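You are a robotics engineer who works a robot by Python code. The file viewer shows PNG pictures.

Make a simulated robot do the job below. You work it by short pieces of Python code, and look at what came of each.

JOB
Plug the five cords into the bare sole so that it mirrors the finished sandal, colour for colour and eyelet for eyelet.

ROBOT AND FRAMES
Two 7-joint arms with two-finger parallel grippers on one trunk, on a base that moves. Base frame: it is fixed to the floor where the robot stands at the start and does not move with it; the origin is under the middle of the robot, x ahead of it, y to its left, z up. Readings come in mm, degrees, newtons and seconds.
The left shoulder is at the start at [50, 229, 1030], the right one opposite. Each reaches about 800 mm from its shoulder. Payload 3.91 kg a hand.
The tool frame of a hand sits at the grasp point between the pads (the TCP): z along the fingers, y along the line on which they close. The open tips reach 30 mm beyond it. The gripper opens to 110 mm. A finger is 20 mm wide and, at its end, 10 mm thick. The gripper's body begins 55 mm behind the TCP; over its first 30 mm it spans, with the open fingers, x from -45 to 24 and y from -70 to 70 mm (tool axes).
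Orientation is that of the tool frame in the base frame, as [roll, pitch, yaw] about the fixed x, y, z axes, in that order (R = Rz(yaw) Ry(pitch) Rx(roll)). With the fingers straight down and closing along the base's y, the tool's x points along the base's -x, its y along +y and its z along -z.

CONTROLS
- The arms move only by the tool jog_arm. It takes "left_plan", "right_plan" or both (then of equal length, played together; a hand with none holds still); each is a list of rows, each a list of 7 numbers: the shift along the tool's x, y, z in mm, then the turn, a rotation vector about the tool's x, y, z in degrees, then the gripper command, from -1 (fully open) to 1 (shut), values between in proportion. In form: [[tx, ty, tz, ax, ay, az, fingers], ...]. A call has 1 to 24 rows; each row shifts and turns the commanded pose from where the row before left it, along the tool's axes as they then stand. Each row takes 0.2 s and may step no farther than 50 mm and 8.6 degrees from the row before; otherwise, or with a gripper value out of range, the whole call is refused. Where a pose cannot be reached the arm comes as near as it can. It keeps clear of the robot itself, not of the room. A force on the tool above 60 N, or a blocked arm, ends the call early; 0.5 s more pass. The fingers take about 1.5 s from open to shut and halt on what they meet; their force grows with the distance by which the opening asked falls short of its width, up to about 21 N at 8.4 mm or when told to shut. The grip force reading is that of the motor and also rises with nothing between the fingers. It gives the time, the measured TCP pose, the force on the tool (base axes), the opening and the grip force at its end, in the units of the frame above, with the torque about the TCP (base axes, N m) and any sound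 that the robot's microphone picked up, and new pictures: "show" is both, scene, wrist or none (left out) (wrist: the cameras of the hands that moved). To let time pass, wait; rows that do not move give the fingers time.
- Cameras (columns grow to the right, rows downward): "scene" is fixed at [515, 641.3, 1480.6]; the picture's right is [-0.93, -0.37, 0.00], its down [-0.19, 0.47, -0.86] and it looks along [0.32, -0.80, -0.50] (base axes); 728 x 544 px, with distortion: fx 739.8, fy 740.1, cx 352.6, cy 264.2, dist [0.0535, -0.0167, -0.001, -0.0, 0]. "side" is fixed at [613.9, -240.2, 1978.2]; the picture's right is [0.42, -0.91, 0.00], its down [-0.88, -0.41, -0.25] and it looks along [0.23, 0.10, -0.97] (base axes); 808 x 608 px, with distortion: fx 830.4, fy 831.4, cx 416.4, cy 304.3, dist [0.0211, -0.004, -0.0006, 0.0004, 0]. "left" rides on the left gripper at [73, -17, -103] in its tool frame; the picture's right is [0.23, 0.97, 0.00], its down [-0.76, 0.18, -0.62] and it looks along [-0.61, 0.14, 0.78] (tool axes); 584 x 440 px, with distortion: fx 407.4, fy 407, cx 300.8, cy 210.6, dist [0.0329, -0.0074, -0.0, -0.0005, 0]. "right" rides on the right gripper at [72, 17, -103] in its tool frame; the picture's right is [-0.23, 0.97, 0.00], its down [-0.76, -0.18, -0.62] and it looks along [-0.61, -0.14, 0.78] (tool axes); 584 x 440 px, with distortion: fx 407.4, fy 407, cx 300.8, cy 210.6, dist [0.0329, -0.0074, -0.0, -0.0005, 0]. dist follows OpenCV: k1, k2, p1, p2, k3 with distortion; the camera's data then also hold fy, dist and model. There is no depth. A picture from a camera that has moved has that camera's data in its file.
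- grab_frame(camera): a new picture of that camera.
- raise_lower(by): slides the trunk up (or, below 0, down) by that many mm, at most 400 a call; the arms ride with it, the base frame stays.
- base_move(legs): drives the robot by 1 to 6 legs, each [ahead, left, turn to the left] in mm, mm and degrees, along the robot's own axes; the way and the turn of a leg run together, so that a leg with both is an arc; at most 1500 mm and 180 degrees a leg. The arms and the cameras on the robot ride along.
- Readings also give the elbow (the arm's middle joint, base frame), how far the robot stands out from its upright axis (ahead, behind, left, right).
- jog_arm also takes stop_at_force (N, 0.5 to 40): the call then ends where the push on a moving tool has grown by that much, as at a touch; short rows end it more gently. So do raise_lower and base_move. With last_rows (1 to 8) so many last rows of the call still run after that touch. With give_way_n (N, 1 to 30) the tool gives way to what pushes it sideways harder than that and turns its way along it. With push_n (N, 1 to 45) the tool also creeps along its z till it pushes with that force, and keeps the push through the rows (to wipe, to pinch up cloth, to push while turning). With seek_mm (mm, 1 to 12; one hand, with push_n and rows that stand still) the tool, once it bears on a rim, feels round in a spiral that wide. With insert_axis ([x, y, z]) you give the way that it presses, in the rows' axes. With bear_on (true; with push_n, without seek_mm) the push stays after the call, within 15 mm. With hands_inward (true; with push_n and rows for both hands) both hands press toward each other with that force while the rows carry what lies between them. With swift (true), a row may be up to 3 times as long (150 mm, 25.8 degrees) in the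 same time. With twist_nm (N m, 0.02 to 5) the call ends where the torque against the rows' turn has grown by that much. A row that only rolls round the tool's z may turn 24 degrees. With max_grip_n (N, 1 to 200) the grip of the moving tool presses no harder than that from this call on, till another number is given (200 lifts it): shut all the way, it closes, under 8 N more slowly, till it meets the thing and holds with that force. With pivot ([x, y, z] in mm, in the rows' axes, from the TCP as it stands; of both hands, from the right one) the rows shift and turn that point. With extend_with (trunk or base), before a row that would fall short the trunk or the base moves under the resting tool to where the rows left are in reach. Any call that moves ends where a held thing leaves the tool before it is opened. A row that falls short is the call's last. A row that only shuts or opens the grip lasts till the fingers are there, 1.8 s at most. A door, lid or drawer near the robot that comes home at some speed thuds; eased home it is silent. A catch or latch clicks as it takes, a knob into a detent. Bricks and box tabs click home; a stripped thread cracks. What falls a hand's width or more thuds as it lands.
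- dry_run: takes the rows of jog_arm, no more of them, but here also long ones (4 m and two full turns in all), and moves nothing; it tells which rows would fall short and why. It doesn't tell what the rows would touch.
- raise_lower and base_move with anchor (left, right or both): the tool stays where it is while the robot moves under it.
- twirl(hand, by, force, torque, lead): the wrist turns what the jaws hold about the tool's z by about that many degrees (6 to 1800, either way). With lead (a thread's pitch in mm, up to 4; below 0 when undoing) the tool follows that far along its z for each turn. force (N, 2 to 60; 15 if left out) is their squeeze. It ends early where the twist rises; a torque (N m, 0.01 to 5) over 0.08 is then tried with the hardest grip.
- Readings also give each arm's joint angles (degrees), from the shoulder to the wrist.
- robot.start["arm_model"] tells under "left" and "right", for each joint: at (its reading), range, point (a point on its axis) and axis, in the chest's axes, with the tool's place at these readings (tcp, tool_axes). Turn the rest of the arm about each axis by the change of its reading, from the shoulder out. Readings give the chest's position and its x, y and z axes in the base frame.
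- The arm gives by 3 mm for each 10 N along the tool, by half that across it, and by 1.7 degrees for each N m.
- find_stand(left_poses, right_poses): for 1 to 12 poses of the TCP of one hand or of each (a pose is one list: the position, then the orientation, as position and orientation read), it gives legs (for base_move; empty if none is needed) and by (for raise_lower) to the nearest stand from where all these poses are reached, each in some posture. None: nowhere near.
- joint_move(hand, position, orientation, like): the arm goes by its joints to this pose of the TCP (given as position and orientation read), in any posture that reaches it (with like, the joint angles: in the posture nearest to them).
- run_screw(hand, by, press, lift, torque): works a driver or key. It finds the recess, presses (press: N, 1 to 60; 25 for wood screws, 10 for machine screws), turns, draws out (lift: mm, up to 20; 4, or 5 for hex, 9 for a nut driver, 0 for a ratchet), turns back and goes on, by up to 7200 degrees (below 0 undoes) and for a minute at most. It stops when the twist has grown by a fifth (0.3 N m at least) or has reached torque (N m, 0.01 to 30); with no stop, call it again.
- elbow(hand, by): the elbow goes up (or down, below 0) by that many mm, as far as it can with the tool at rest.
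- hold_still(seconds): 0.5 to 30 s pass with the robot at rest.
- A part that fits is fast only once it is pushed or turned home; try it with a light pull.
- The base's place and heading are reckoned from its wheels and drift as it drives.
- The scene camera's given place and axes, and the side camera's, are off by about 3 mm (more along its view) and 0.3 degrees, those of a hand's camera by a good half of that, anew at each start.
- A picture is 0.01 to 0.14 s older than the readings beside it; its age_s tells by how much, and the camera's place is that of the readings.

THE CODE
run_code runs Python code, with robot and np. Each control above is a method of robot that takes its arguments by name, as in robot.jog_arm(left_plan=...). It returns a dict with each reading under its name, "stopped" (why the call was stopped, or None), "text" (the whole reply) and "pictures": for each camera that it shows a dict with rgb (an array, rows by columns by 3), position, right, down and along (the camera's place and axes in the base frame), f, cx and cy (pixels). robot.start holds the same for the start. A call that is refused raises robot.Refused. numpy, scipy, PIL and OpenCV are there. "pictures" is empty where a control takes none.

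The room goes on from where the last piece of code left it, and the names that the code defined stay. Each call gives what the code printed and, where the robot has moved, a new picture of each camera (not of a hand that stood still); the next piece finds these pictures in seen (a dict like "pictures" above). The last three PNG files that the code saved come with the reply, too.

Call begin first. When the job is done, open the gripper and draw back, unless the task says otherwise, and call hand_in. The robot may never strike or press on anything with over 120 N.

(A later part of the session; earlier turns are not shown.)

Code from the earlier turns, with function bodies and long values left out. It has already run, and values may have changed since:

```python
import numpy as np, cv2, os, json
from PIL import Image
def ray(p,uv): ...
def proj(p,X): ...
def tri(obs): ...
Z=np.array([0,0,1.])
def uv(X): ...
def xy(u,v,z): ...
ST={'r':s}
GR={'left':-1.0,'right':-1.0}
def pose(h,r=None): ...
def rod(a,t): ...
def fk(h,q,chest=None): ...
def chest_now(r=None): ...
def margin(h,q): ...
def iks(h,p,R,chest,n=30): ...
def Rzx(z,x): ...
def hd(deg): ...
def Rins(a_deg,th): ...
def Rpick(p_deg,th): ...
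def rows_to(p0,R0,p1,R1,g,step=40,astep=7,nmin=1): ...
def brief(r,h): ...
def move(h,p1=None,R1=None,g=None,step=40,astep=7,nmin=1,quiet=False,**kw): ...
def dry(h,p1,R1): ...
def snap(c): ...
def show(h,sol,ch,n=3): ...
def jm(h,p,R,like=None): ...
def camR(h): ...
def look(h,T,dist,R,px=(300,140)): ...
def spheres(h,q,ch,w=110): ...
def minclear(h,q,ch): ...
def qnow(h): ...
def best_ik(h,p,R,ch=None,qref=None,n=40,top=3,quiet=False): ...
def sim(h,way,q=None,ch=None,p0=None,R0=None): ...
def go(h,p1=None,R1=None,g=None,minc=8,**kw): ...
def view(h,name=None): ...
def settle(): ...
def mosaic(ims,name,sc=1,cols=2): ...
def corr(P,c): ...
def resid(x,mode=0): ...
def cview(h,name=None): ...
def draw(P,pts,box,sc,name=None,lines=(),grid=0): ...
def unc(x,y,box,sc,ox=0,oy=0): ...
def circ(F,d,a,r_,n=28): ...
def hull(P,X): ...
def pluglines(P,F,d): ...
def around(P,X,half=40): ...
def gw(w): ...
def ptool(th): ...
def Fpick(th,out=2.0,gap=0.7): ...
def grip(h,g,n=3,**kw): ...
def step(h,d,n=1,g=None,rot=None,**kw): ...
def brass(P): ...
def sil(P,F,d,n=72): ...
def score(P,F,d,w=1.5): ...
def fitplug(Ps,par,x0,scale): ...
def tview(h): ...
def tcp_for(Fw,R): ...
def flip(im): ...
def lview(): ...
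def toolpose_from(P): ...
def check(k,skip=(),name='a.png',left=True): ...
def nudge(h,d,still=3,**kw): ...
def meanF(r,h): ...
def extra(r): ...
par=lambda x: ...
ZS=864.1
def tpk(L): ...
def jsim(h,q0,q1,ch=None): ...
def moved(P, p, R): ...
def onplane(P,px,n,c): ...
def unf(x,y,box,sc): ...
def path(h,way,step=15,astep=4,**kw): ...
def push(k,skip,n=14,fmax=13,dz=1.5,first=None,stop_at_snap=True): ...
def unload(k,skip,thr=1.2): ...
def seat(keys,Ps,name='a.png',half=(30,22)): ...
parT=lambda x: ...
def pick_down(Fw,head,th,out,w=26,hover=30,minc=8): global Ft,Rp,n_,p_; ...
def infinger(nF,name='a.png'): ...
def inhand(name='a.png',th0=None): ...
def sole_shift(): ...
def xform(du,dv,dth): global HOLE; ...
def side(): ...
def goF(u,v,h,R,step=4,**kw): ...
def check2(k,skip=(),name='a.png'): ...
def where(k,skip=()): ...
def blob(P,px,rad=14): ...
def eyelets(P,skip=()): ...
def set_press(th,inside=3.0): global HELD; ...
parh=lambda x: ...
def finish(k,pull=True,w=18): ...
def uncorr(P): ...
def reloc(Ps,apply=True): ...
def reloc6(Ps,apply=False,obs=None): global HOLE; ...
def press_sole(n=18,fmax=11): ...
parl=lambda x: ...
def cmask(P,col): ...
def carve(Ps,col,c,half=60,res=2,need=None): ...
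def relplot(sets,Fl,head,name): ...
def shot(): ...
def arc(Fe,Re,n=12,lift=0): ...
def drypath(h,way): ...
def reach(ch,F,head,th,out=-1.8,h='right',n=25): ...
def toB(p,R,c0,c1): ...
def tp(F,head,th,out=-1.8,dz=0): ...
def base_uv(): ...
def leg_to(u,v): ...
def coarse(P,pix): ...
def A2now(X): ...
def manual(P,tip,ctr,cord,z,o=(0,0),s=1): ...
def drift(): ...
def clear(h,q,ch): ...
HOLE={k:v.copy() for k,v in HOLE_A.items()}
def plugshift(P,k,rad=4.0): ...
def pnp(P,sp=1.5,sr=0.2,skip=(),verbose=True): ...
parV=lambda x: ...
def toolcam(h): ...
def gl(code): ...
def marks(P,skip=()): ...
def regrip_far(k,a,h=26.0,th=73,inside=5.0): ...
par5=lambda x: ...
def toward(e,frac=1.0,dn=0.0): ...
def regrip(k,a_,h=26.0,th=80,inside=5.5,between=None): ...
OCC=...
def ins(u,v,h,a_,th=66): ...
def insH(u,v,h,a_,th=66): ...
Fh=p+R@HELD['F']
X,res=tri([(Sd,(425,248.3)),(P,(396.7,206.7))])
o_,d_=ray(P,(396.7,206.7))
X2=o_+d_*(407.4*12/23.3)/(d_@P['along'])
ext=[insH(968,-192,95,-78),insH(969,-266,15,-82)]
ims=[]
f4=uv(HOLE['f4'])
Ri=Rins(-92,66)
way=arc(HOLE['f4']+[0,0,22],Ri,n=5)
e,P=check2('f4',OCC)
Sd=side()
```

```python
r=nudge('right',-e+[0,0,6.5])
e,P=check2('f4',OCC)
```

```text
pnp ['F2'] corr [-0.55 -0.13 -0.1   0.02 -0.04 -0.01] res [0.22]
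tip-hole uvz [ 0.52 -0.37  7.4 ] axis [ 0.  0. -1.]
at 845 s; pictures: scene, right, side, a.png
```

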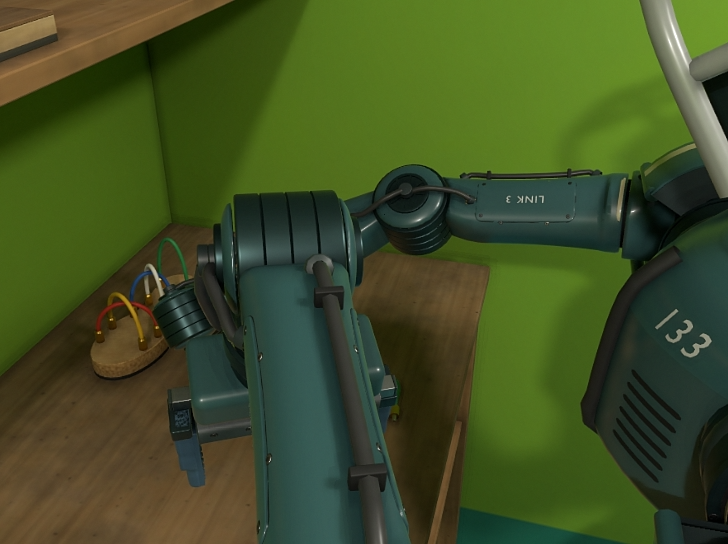

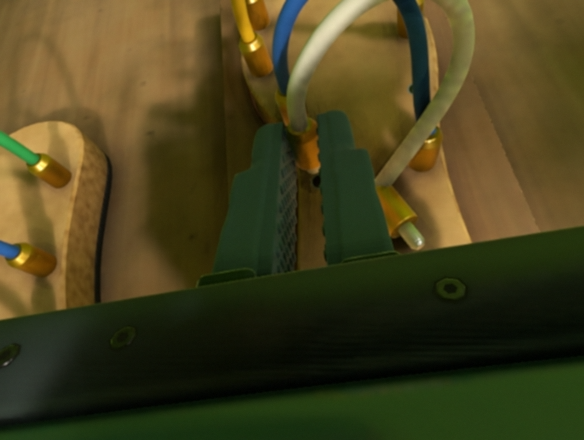

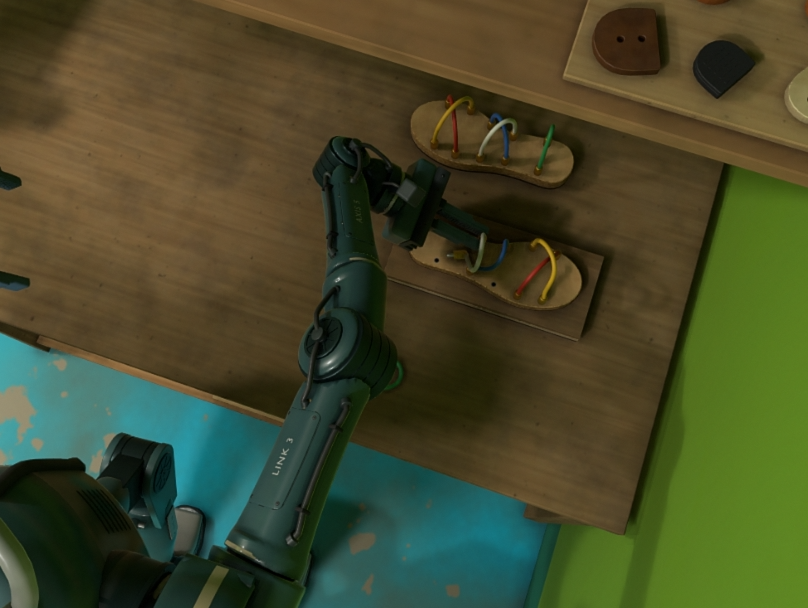

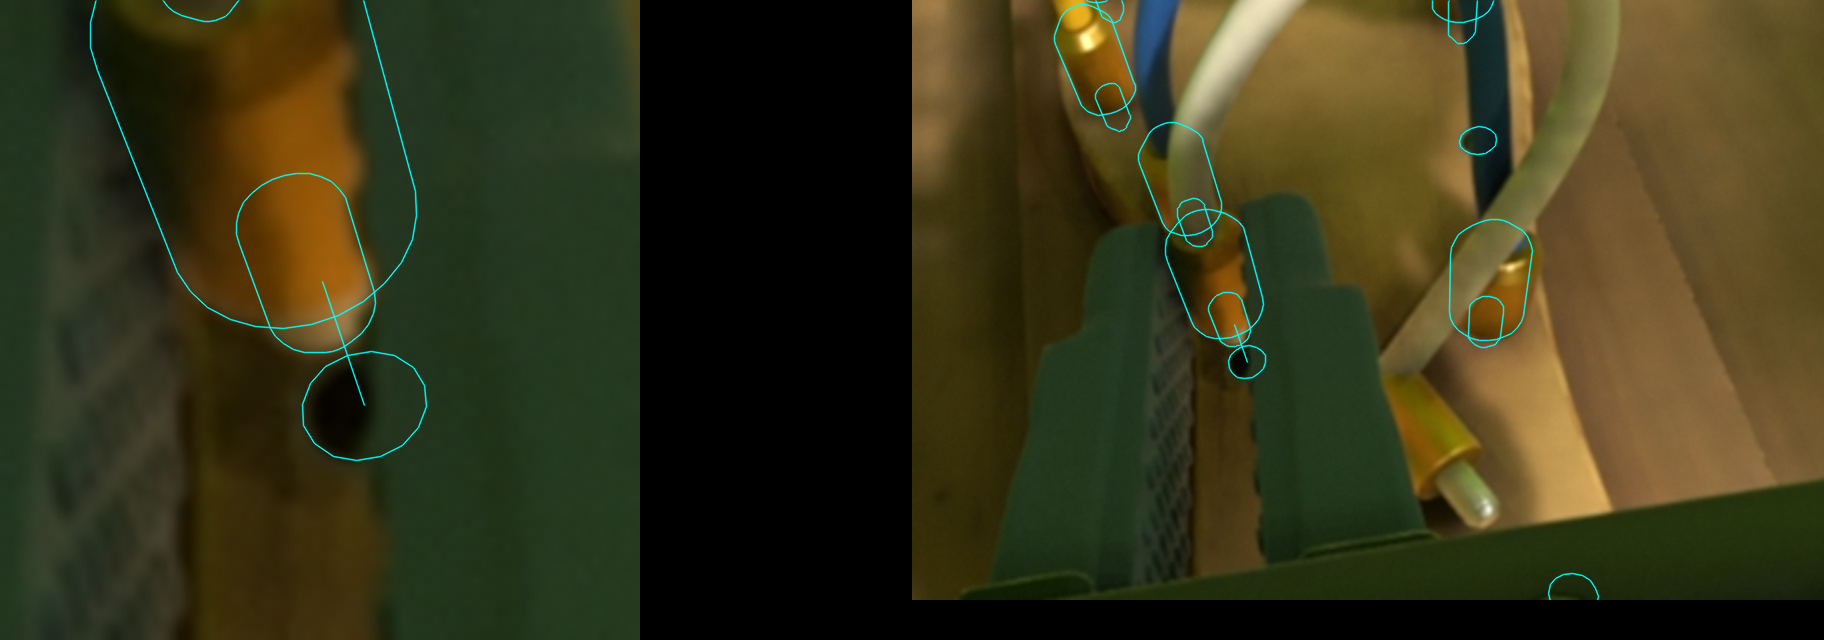

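```python
got=push('f4',OCC,n=14,fmax=8.5,first=xy(-0.7,0.3,-5))
e,P=check2('f4',OCC)
```

```text
0 F-hole [ 0.09 -1.13 11.36] force [ 0.67 -0.05  0.18] 10.7 20.6 [] 
1 F-hole [ 0.02 -1.16  9.87] force [ 0.31  0.12 -0.39] 10.7 21.1 [] 
2 F-hole [-0.16 -0.81  7.97] force [ 0.84 -1.08  1.83] 10.7 21.1 [] 
3 F-hole [-0.35 -0.47  8.16] force [ 0.84 -1.86  2.33] 10.8 20.8 [] 
4 F-hole [-0.56 -0.48  6.96] force [ 1.25 -1.8   4.48] 10.7 21.5 [] 
5 F-hole [-0.4  -0.06  6.28] force [ 0.93 -1.64  5.63] 10.7 21.2 [] 
6 F-hole [-0.54  0.12  6.07] force [ 0.33 -0.23  7.31] 10.7 21.0 [] 
7 F-hole [-0.4  -0.64  5.1 ] force [-0.31 -0.88  8.93] 10.7 21.2 [] 
pnp ['F2'] corr [ 0.2   0.78  0.24 -0.06  0.02  0.  ] res [0.25]
tip-hole uvz [-0.34 -0.74 -4.4 ] axis [ 0.01 -0.01 -1.  ]
at 852 s; pictures: scene, right, side, a.png
```

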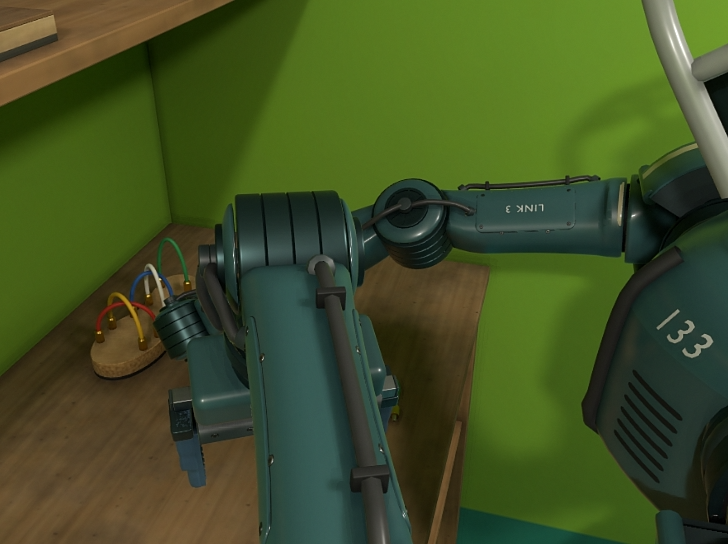

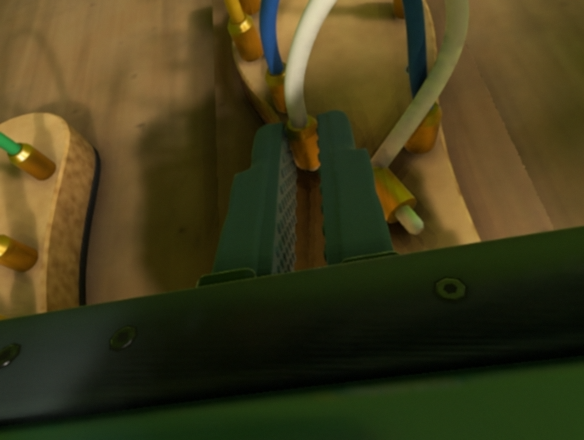

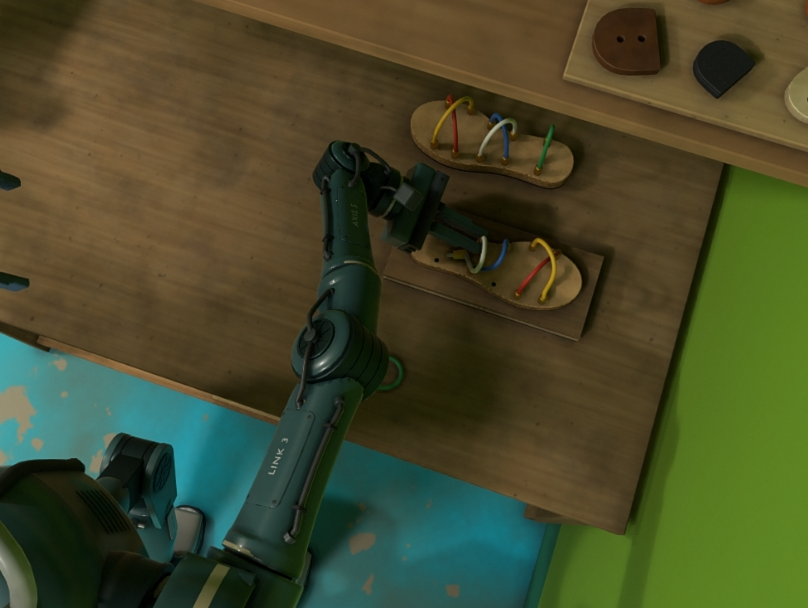

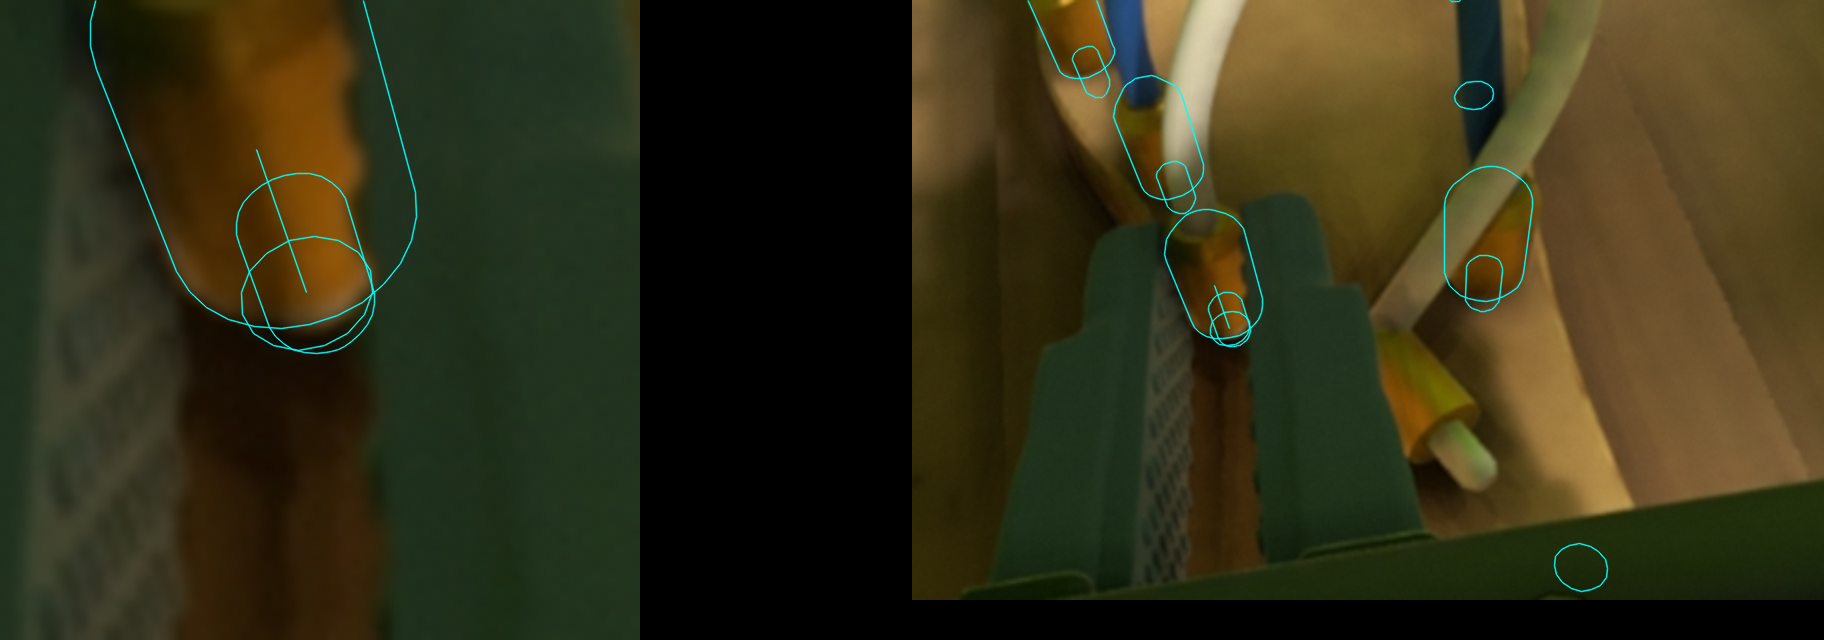

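```python
regrip_far('f4',-92)
```

```text
up [-0.3  -0.36  5.19] [ 0.53 -1.36  6.55] []
up [-0.3  -0.34  5.25] [ 0.79 -1.05  3.43] []
up [-0.38 -0.14  5.39] [ 0.61 -0.79  1.08] []
right uvz [ 968.97 -241.64  889.1 ] rpy [-179.6, -66.0, -85.6] F [0.3, 0.2, -0.1] w 17.3 gf 0.0 q [83.9, 5.4, -128.1, 36.0, 64.2, -101.6, -53.4] elb [ 721.08 -172.74 1091.2 ] stop None
[ 1.28  0.85 27.83] ['F2']
[-0.14 -1.24 26.66] ['F2']
[-0.72  0.76 26.26] ['F2'] [ 0.04 -0.51  0.7 ]
at 861 s; pictures: scene, right, side, a.png
```

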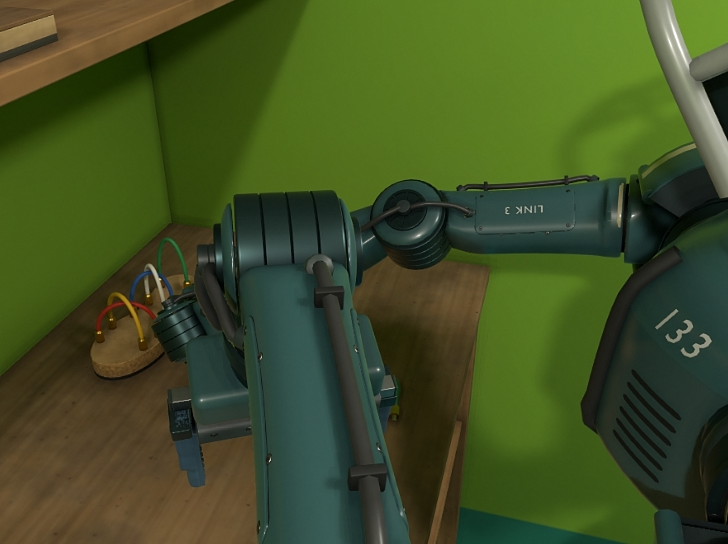

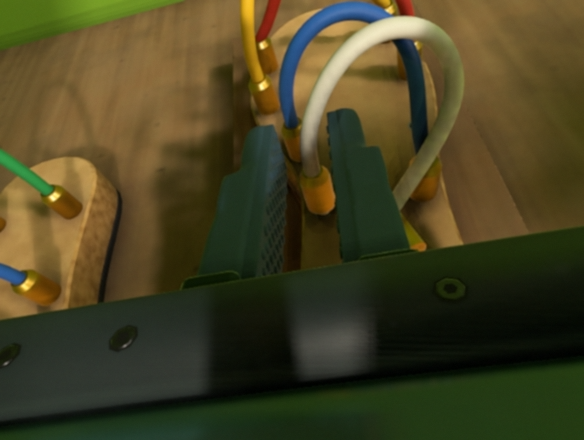

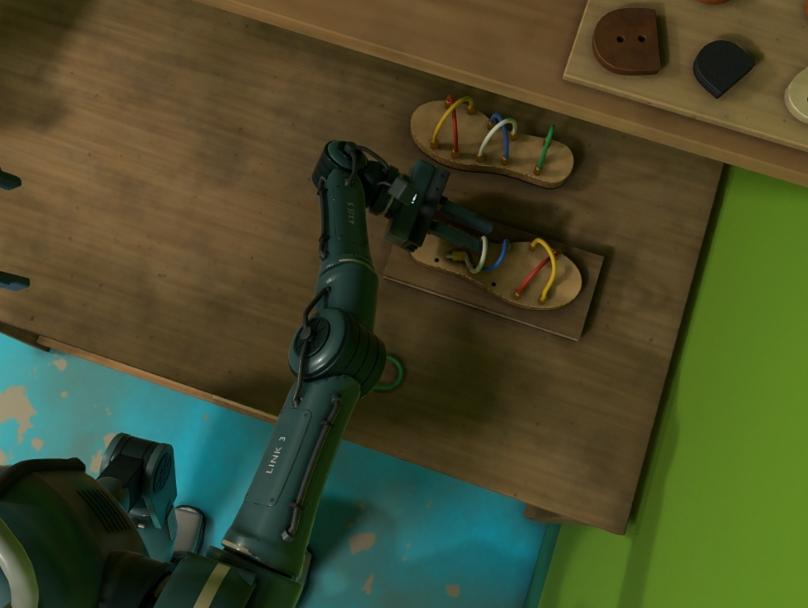

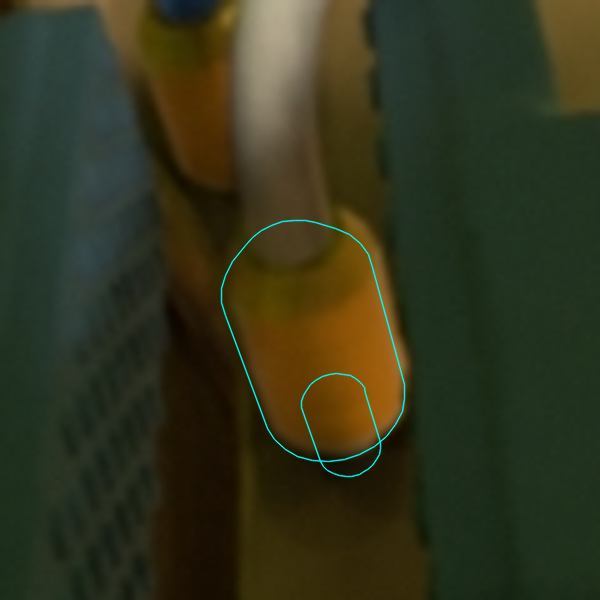

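```python
r=grip('right',gw(2.5),4)
got=push('f4',OCC,n=16,fmax=18)
print(got)
if got:
    finish('f4',pull=False);OCC=OCC+('f4',)
```

```text
right uvz [ 968.44 -243.7   907.3 ] rpy [179.8, -72.9, -85.0] F [0.5, 0.3, 0.6] w 5.4 gf 7.0 q [83.6, 3.9, -130.4, 34.0, 60.9, -104.8, -55.0] elb [ 721.   -162.87 1090.  ] stop None
0 F-hole [-0.07  0.6  25.8 ] force [-0.07 -0.2   1.79] 5.4 7.5 [] 
1 F-hole [ 0.07  0.29 25.2 ] force [ 0.33 -0.05  3.93] 5.4 7.3 [] 
2 F-hole [-0.03 -0.22 24.83] force [ 0.07 -0.47  5.6 ] 5.4 6.7 [] 
3 F-hole [ 0.33 -0.84 24.42] force [-0.38 -1.13  9.3 ] 5.4 7.2 [] 
4 F-hole [-0.16 -0.03 24.42] force [-0.4  -1.57 11.88] 5.4 7.3 [] 
5 F-hole [ 0.14 -0.31 23.57] force [-0.31 -1.72 13.55] 5.4 7.2 [] 
6 F-hole [-0.02 -0.2  23.48] force [-0.27 -1.73 14.15] 5.4 7.3 [] 
7 F-hole [ 0.54  0.92 20.09] force [-0.43 -0.94 11.66] 5.4 6.9 ['heard: snap'] 
True
0 F-hole [ 0.63  0.67 19.83] force [-0.77 -0.47 14.12] 5.4 7.1 [] 
10.9  8.5  5.0  1.3  0.1  
right uvz [ 967.36 -245.18  904.  ] rpy [179.6, -72.8, -85.0] F [-0.2, 0.2, -0.2] w 18.3 gf 0.0 q [82.9, 3.5, -129.9, 33.0, 60.3, -104.7, -55.3] elb [ 720.11 -161.86 1085.8 ] stop None
at 876 s; pictures: scene, right, side
```

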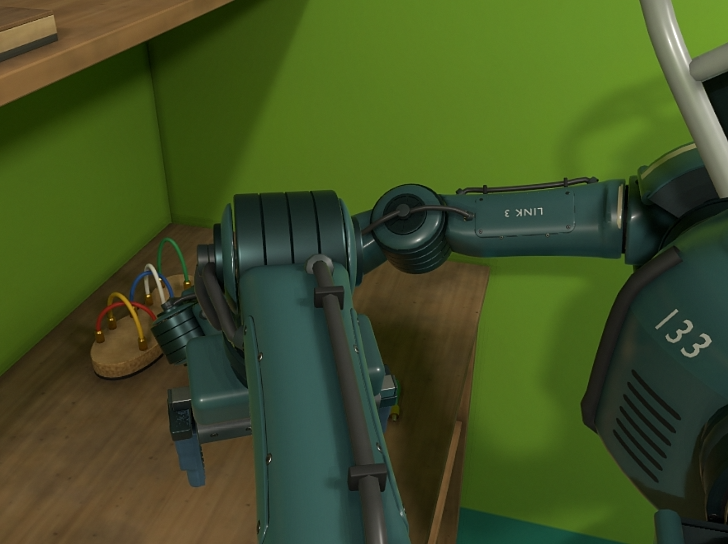

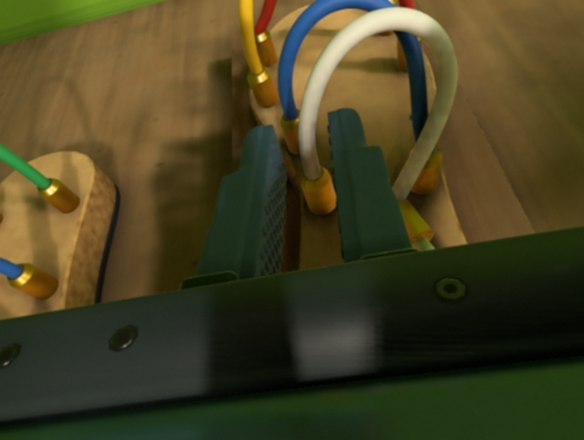

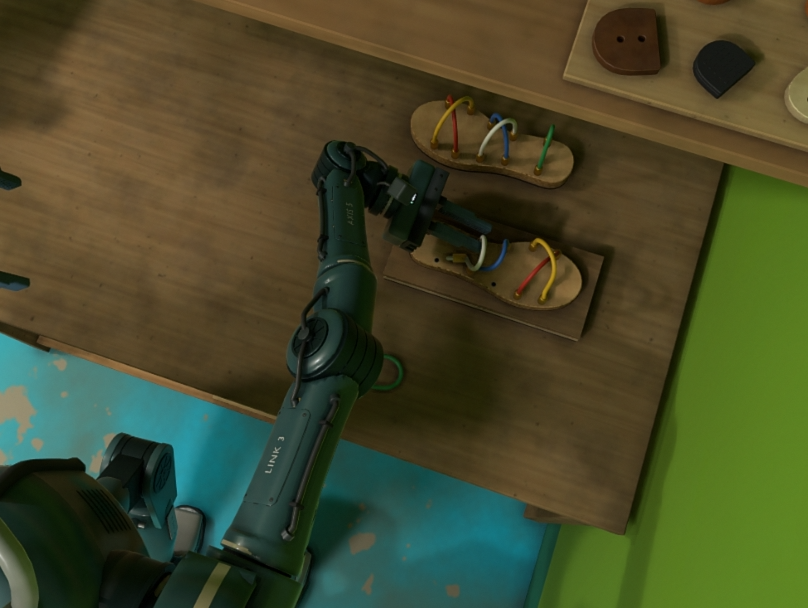

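```python
p,R=pose('right')
go('right',p+xy(-2,22,12),Rins(-88,70),step=5,astep=2)
go('right',xy(940,-170,935),Rins(-70,66),step=8,astep=3,g=gw(90));grip('right',gw(90),3)
Pa=pnp(cview('right'),sp=0.6,sr=0.1)
go('right',xy(885,-215,940),Rins(-30,66),step=10,astep=4)
robot.hold_still(seconds=0.5)
Pb=pnp(cview('right'),sp=0.6,sr=0.1)
mosaic([draw(P,[],around(P,xy(945,-250,885),90),3.6,lines=pluglines(P,HOLE['f4'],-Z)) for P in (Pa,Pb)],'a.png')
print([around(P,xy(945,-250,885),90) for P in (Pa,Pb)])
```

```text
right uvz [ 964.96 -222.06  914.9 ] rpy [-179.3, -70.2, -82.2] F [-0.6, -0.7, 0.2] w 18.3 gf 0.0 q [87.2, 6.1, -127.8, 44.2, 60.6, -106.0, -51.8] elb [ 725.11 -176.22 1108.8 ] stop None
right uvz [ 940.99 -171.02  936.2 ] rpy [179.4, -65.5, -63.1] F [1.0, 0.0, -0.1] w 90.2 gf 0.1 q [96.5, 13.3, -125.1, 74.8, 57.3, -104.9, -46.5] elb [ 718.89 -216.67 1159.4 ] stop None
right uvz [ 940.97 -171.22  936.1 ] rpy [179.3, -65.5, -63.1] F [0.3, -0.1, -0.6] w 90.2 gf 0.1 q [96.4, 13.3, -125.1, 74.7, 57.4, -104.9, -46.6] elb [ 718.89 -216.67 1159.4 ] stop None
pnp ['f5', 'n3', 'n5', 'F4'] corr [-0.09  0.12  0.38 -0.02 -0.04 -0.07] res [0.13 0.74 0.13 0.31]
right uvz [ 885.14 -213.37  939.6 ] rpy [179.6, -66.1, -22.7] F [0.3, -0.3, 0.2] w 90.2 gf 0.0 q [103.9, 42.7, -133.4, 118.3, 20.5, -87.7, -53.1] elb [ 653.36 -359.88 1190.3 ] stop None
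pnp ['f5', 'n3', 'n5', 'N2', 'N1', 'F4'] corr [-0.08 -0.45  0.83  0.03 -0.01 -0.01] res [0.22 0.18 0.09 0.53 0.12 0.68]
[(268, 9, 448, 189), (227, 35, 407, 215)]
at 883 s; pictures: scene, right, side, a.png
```

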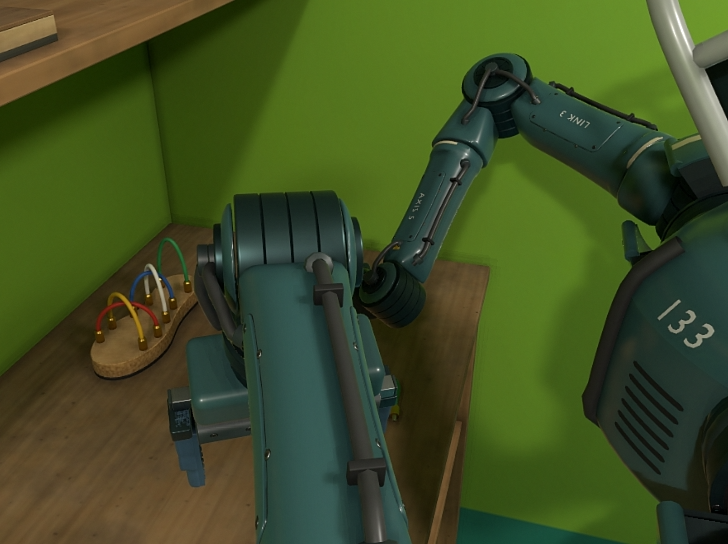

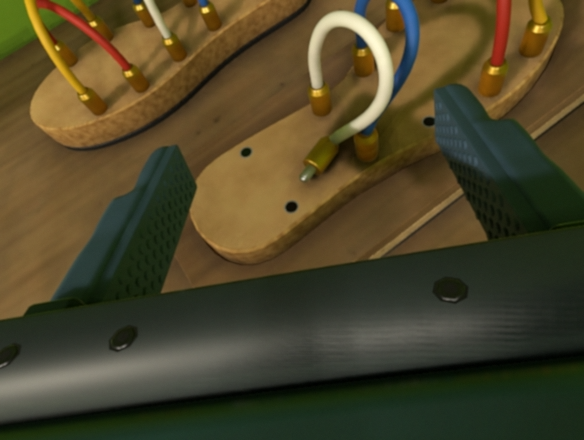

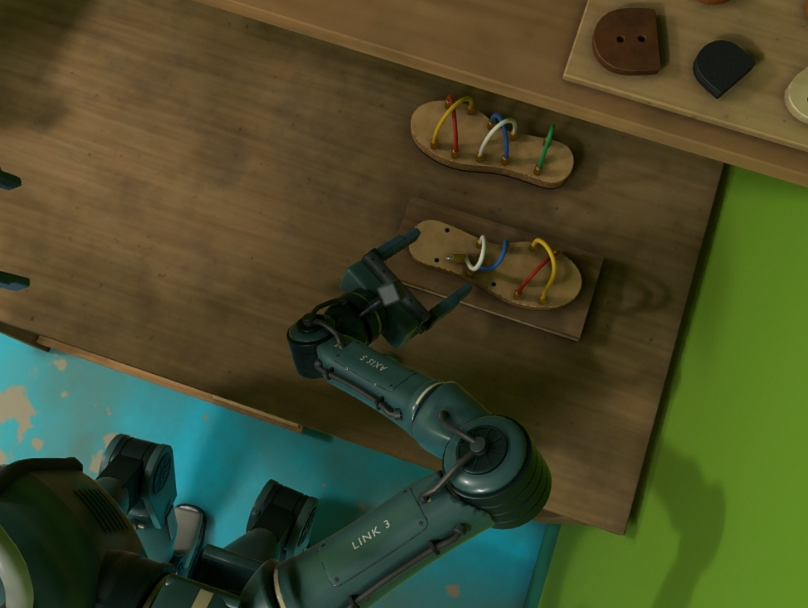

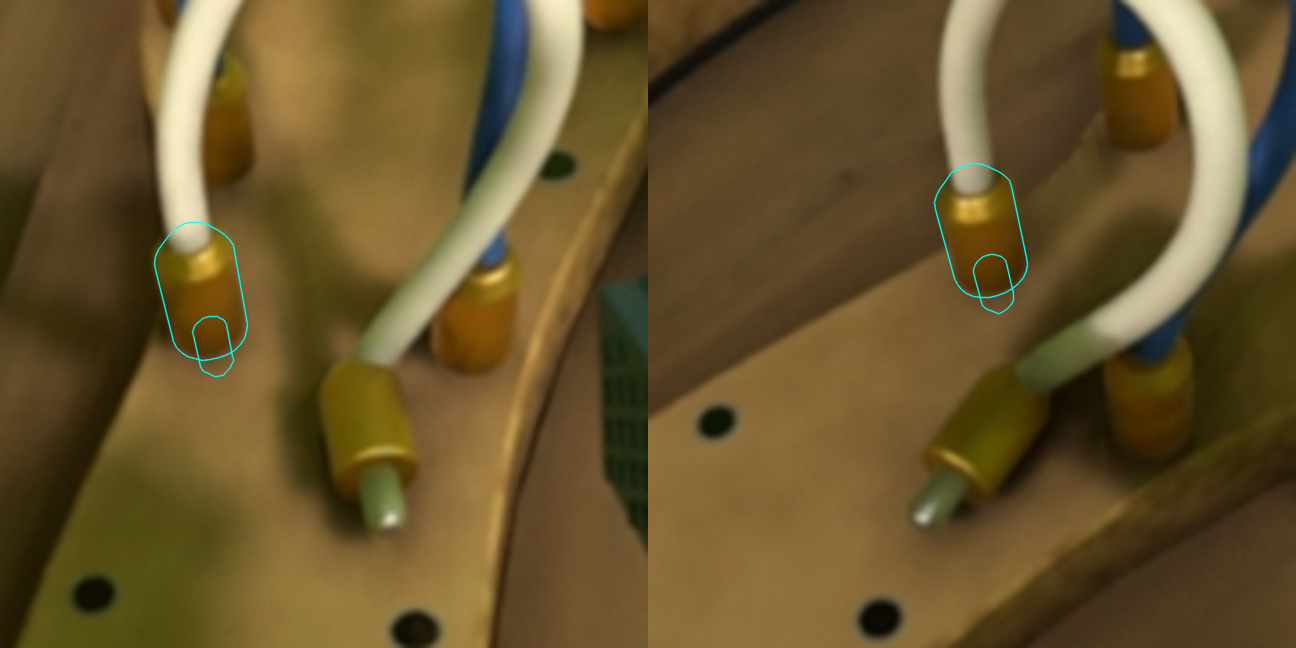

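```python
Fa,ha=manual(Pa,(388,517),(367,425),(358,375),ZS+5.9,(268,9),3.6)
Fb_,hb_=manual(Pb,(926-648,513),(988-648,428),(1025-648,378),ZS+5.9,(227,35),3.6)
F0=uv((Fa+Fb_)/2)
xl,sc_=fitplug([Pa,Pb],lambda y:parl([y[0],y[1],y[2],ZS+5.9]),[F0[0],F0[1],(ha+hb_)/2],[0.5,0.5,2]);print(xl,sc_)
Fl=xy(xl[0],xl[1],ZS+5.9);head=xl[2];a=hd(head)
mosaic([draw(P,[],around(P,Fl,35),9,lines=pluglines(P,Fl,a)) for P in (Pa,Pb)],'a.png')
for k in ('n4','f4'): d=HOLE[k]-Fl;print(k,'behind',-d@a,'left',d@hd(head+90))
Sd=side()
def wmask(P):
    A=P['rgb'].astype(float);return (A.min(2)>60)&(A[...,2]>0.55*A[...,0])&(A[...,1]>0.93*A[...,0])&(A[...,2]<1.05*A[...,0])
_cm=cmask
def cmask(P,col): return wmask(P) if col=='white' else _cm(P,col)
Xw=carve([Pa,Pb],'white',Fl,need=2);Xb=carve([Pa,Pb],'blue',Fl,need=2);print(len(Xw),len(Xb))
relplot([(Xb,(0,0,255)),(Xw,(120,120,120))],Fl,head,'b.png')
```

```text
tip [ 933.63 -229.8   870.  ] ctr [ 939.32 -245.09  870.  ] cord [ 942.24 -253.9   870.  ] head 109.6666682137621 tip-ctr 16.316813923829447
tip [ 933.82 -230.01  870.  ] ctr [ 939.48 -245.43  870.  ] cord [ 942.86 -254.85  870.  ] head 109.99532966999965 tip-ctr 16.430057765988362
[ 936.13 -235.44  109.4 ] 44.45536474581535
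n4 behind 25.936661757934115 left 18.128860286977996
f4 behind 39.55462697519304 left -20.703305911156654
689 28
at 883 s; pictures: a.png, b.png
```

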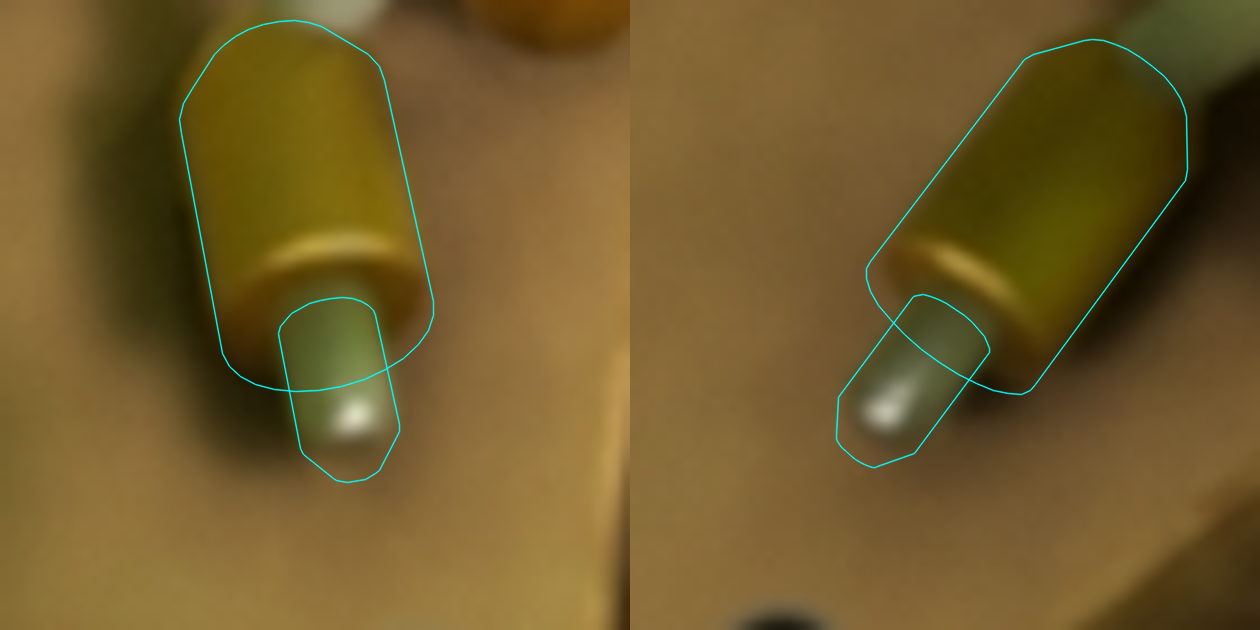

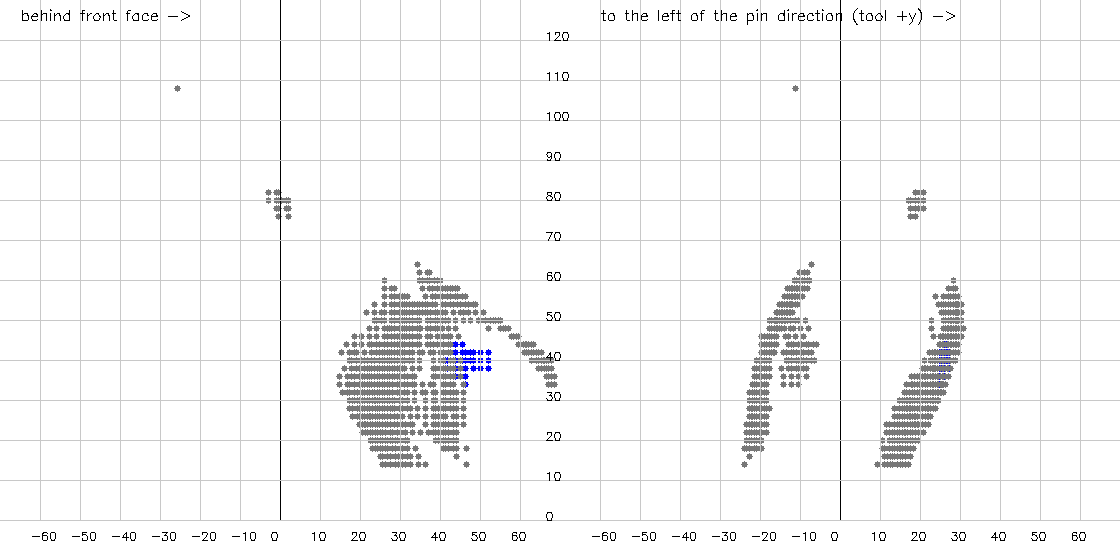

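```python
Fl=xy(936.3,-236.4,ZS+5.9);head=109.6;a=hd(head)
ARCH=[(905,992,-385,-335,942),(915,980,-312,-250,940)]
th=84;p_,n_=ptool(th);Ft=Fpick(th,-3.2);Rp=Rpick(head,th);pp=Fl-Rp@Ft
wayR=[(xy(875,-205,985),Rins(-40,50)),(pp+25*a+[0,0,80],Rp),(pp+22*a+[0,0,5],Rp),(pp,Rp)]
for i in range(1,len(wayR)+1):
    s_=sim('right',wayR[:i]);print(s_,uv(fk('right',s_[0],chest_now())[2][3]).round(0))
print(drypath('right',wayR))
GR['right']=gw(20)
path('right',wayR[:2],step=15,astep=4)
RL=Rpick(-80,42);pL=xy(885,-85,928)
wayL=[(xy(800,140,1090),Rpick(-65,55)),(xy(870,0,990),RL),(pL,RL)]
print(sim('left',wayL),drypath('left',wayL))
path('left',wayL,step=25,astep=6)
robot.hold_still(seconds=0.5)
PLft=pnp(cview('left'),sp=1.5,sr=0.2,skip=OCC)
mosaic([flip(draw(PLft,[proj(PLft,X) for X in HOLE.values()],around(PLft,Fl+[0,0,30],85),6,lines=pluglines(PLft,Fl,a)))],'a.png',cols=1)
```

```text
(array([ 110.86,   43.7 , -122.66,  116.58,   49.37,  -88.74,  -61.35]), np.float64(0.0064708637414524215), np.float64(16.31746660526082), (101, 'sole', 'body')) [ 643. -363. 1220.]
(array([ 100.04,   41.79, -104.44,   67.7 ,  105.86,  -85.14,  -84.49]), np.float64(0.007919458024181425), np.float64(16.31746660526082), (83, 'shelf', 'wrist')) [ 659. -352. 1183.]
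(array([  92.59,   41.1 , -106.15,   66.17,  103.9 ,  -77.12,  -86.01]), np.float64(0.007919458024181425), np.float64(16.31746660526082), (33, 'arch', 'body')) [ 664. -350. 1151.]
(array([  91.58,   41.02, -105.98,   61.72,  104.43,  -77.4 ,  -90.34]), np.float64(0.012165221970838429), np.float64(16.31746660526082), (30, 'arch', 'flange')) [ 665. -349. 1147.]
every row is in reach
right uvz [ 932.77 -222.83  976.1 ] rpy [179.9, 6.2, -64.1] F [0.4, -0.3, -0.4] w 20.6 gf 0.1 q [97.9, 42.0, -100.0, 67.0, 103.4, -87.3, -84.3] elb [ 659.48 -353.83 1175.4 ] stop None
(array([ 82.85,   6.36, -96.13,  70.99, 105.42, -35.93, -26.97]), np.float64(0.02360320246752046), np.float64(23.707494866341392), (99, 'table', 'cam')) every row is in reach
left uvz [884.71 -86.41 928.4 ] rpy [179.9, 48.1, 106.2] F [-0.1, -1.0, 0.0] w 110.2 gf 0.2 q [81.7, 6.0, -95.8, 70.3, 104.9, -35.7, -27.7] elb [ 714.75  312.3  1105.7 ] stop None
pnp ['f5', 'n5', 'N2', 'N4', 'F4'] corr [-0.32  0.05 -1.   -0.15  0.05 -0.05] res [0.12 0.3  0.33 0.52 0.19]
at 892 s; pictures: scene, right, left, side, a.png
```

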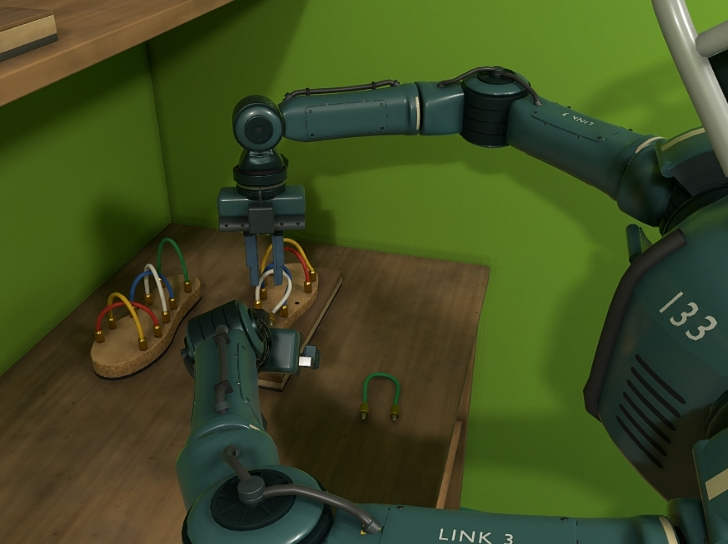

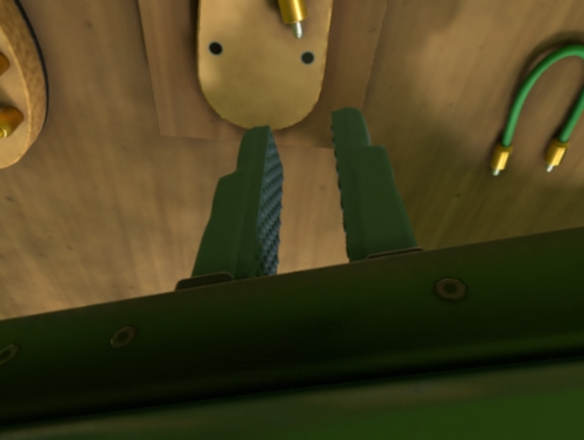

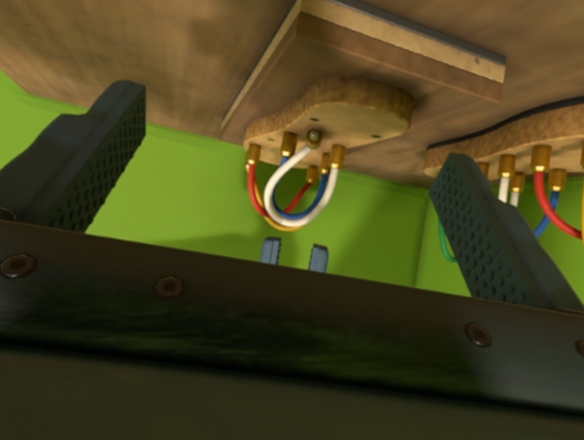

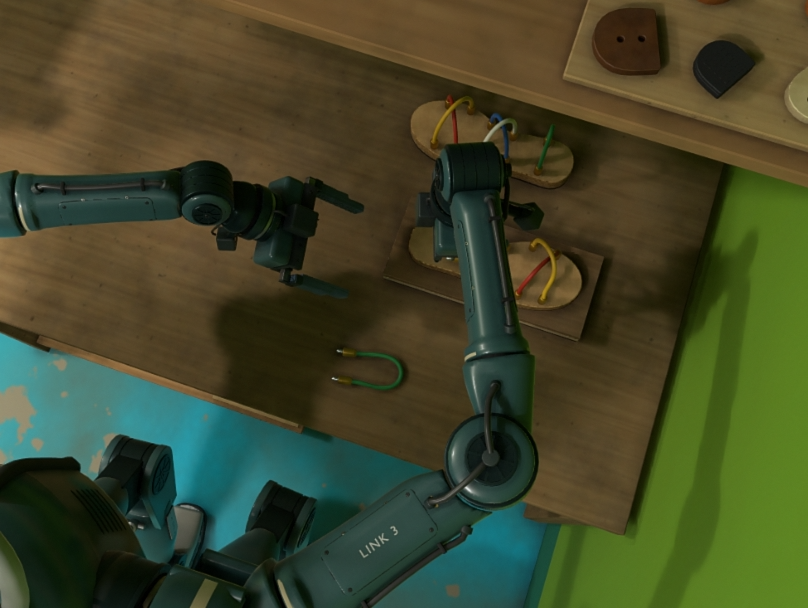

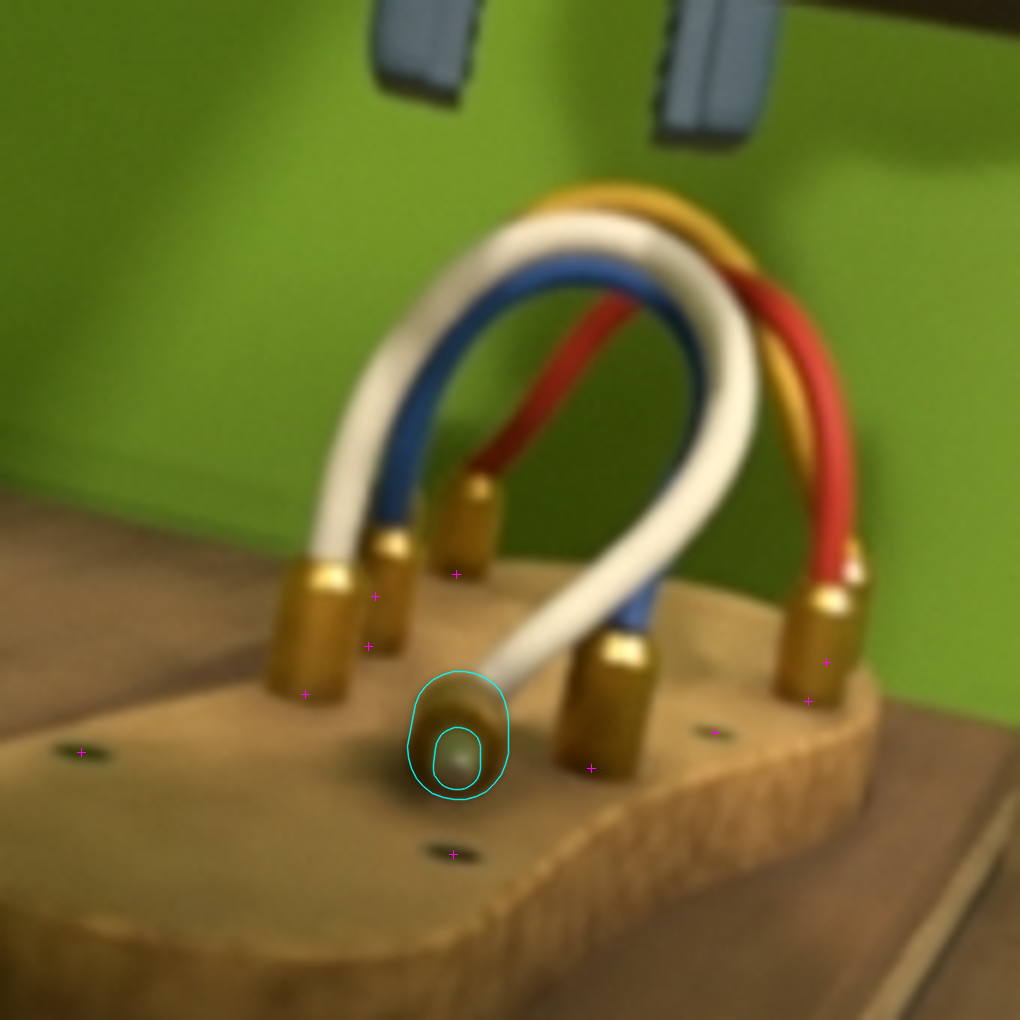

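```python
ims=[]
go('right',pp+20*a+[0,0,30],Rp,step=10)
go('right',pp+18*a+[0,0,5],Rp,step=6);e=shot()
d=toward(e,0.6,1.5);r=step('right',d,5,stop_at_force=3);e=shot()
d=toward(e,0.9,0.6);r=step('right',d,6,stop_at_force=2.5);robot.hold_still(seconds=0.5);e=shot()
ims.append(flip(draw(lview(),[],around(PLft,Fl+[0,0,25],60),5.2,lines=pluglines(PLft,Fl,a))))
mosaic(ims,'a.png',cols=2)
```

```text
right uvz [ 932.65 -226.54  926.3 ] rpy [179.9, 6.1, -64.0] F [0.5, 0.1, 0.2] w 20.6 gf 0.1 q [90.0, 42.1, -97.2, 66.2, 99.0, -82.9, -85.3] elb [ 663.26 -354.26 1149.  ] stop None
right uvz [ 934.32 -228.64  899.2 ] rpy [-179.9, 5.6, -64.0] F [-0.2, 0.6, -0.5] w 20.6 gf 0.1 q [88.0, 41.8, -97.3, 65.4, 97.9, -81.1, -85.8] elb [ 663.38 -353.17 1131.6 ] stop None
F: axial -7.1 lateral 1.1 n 30.3 want 9.9 0 25.6 2 [-0.13  0.62 -0.5 ]
right uvz [ 936.33 -240.14  896.5 ] rpy [-179.9, 5.6, -64.1] F [0.3, 0.3, 0.0] w 20.6 gf 0.2 q [87.5, 41.9, -97.0, 63.6, 97.8, -81.0, -87.7] elb [ 660.02 -349.16 1132.9 ] stop None
F: axial 3.3 lateral 0.5 n 27.0 want 9.9 0 25.6 1 [0.33 0.26 0.  ]
right uvz [ 937.79 -244.13  895.9 ] rpy [-179.9, 5.6, -64.0] F [-0.2, -0.2, -0.2] w 20.6 gf 0.1 q [87.3, 42.0, -96.9, 62.6, 97.9, -81.1, -88.8] elb [ 660.15 -353.3  1130.8 ] stop None
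F: axial 8.0 lateral 0.2 n 26.4 want 9.9 0 25.6 1 [-0.22 -0.18 -0.2 ]
at 898 s; pictures: scene, right, side, a.png
```

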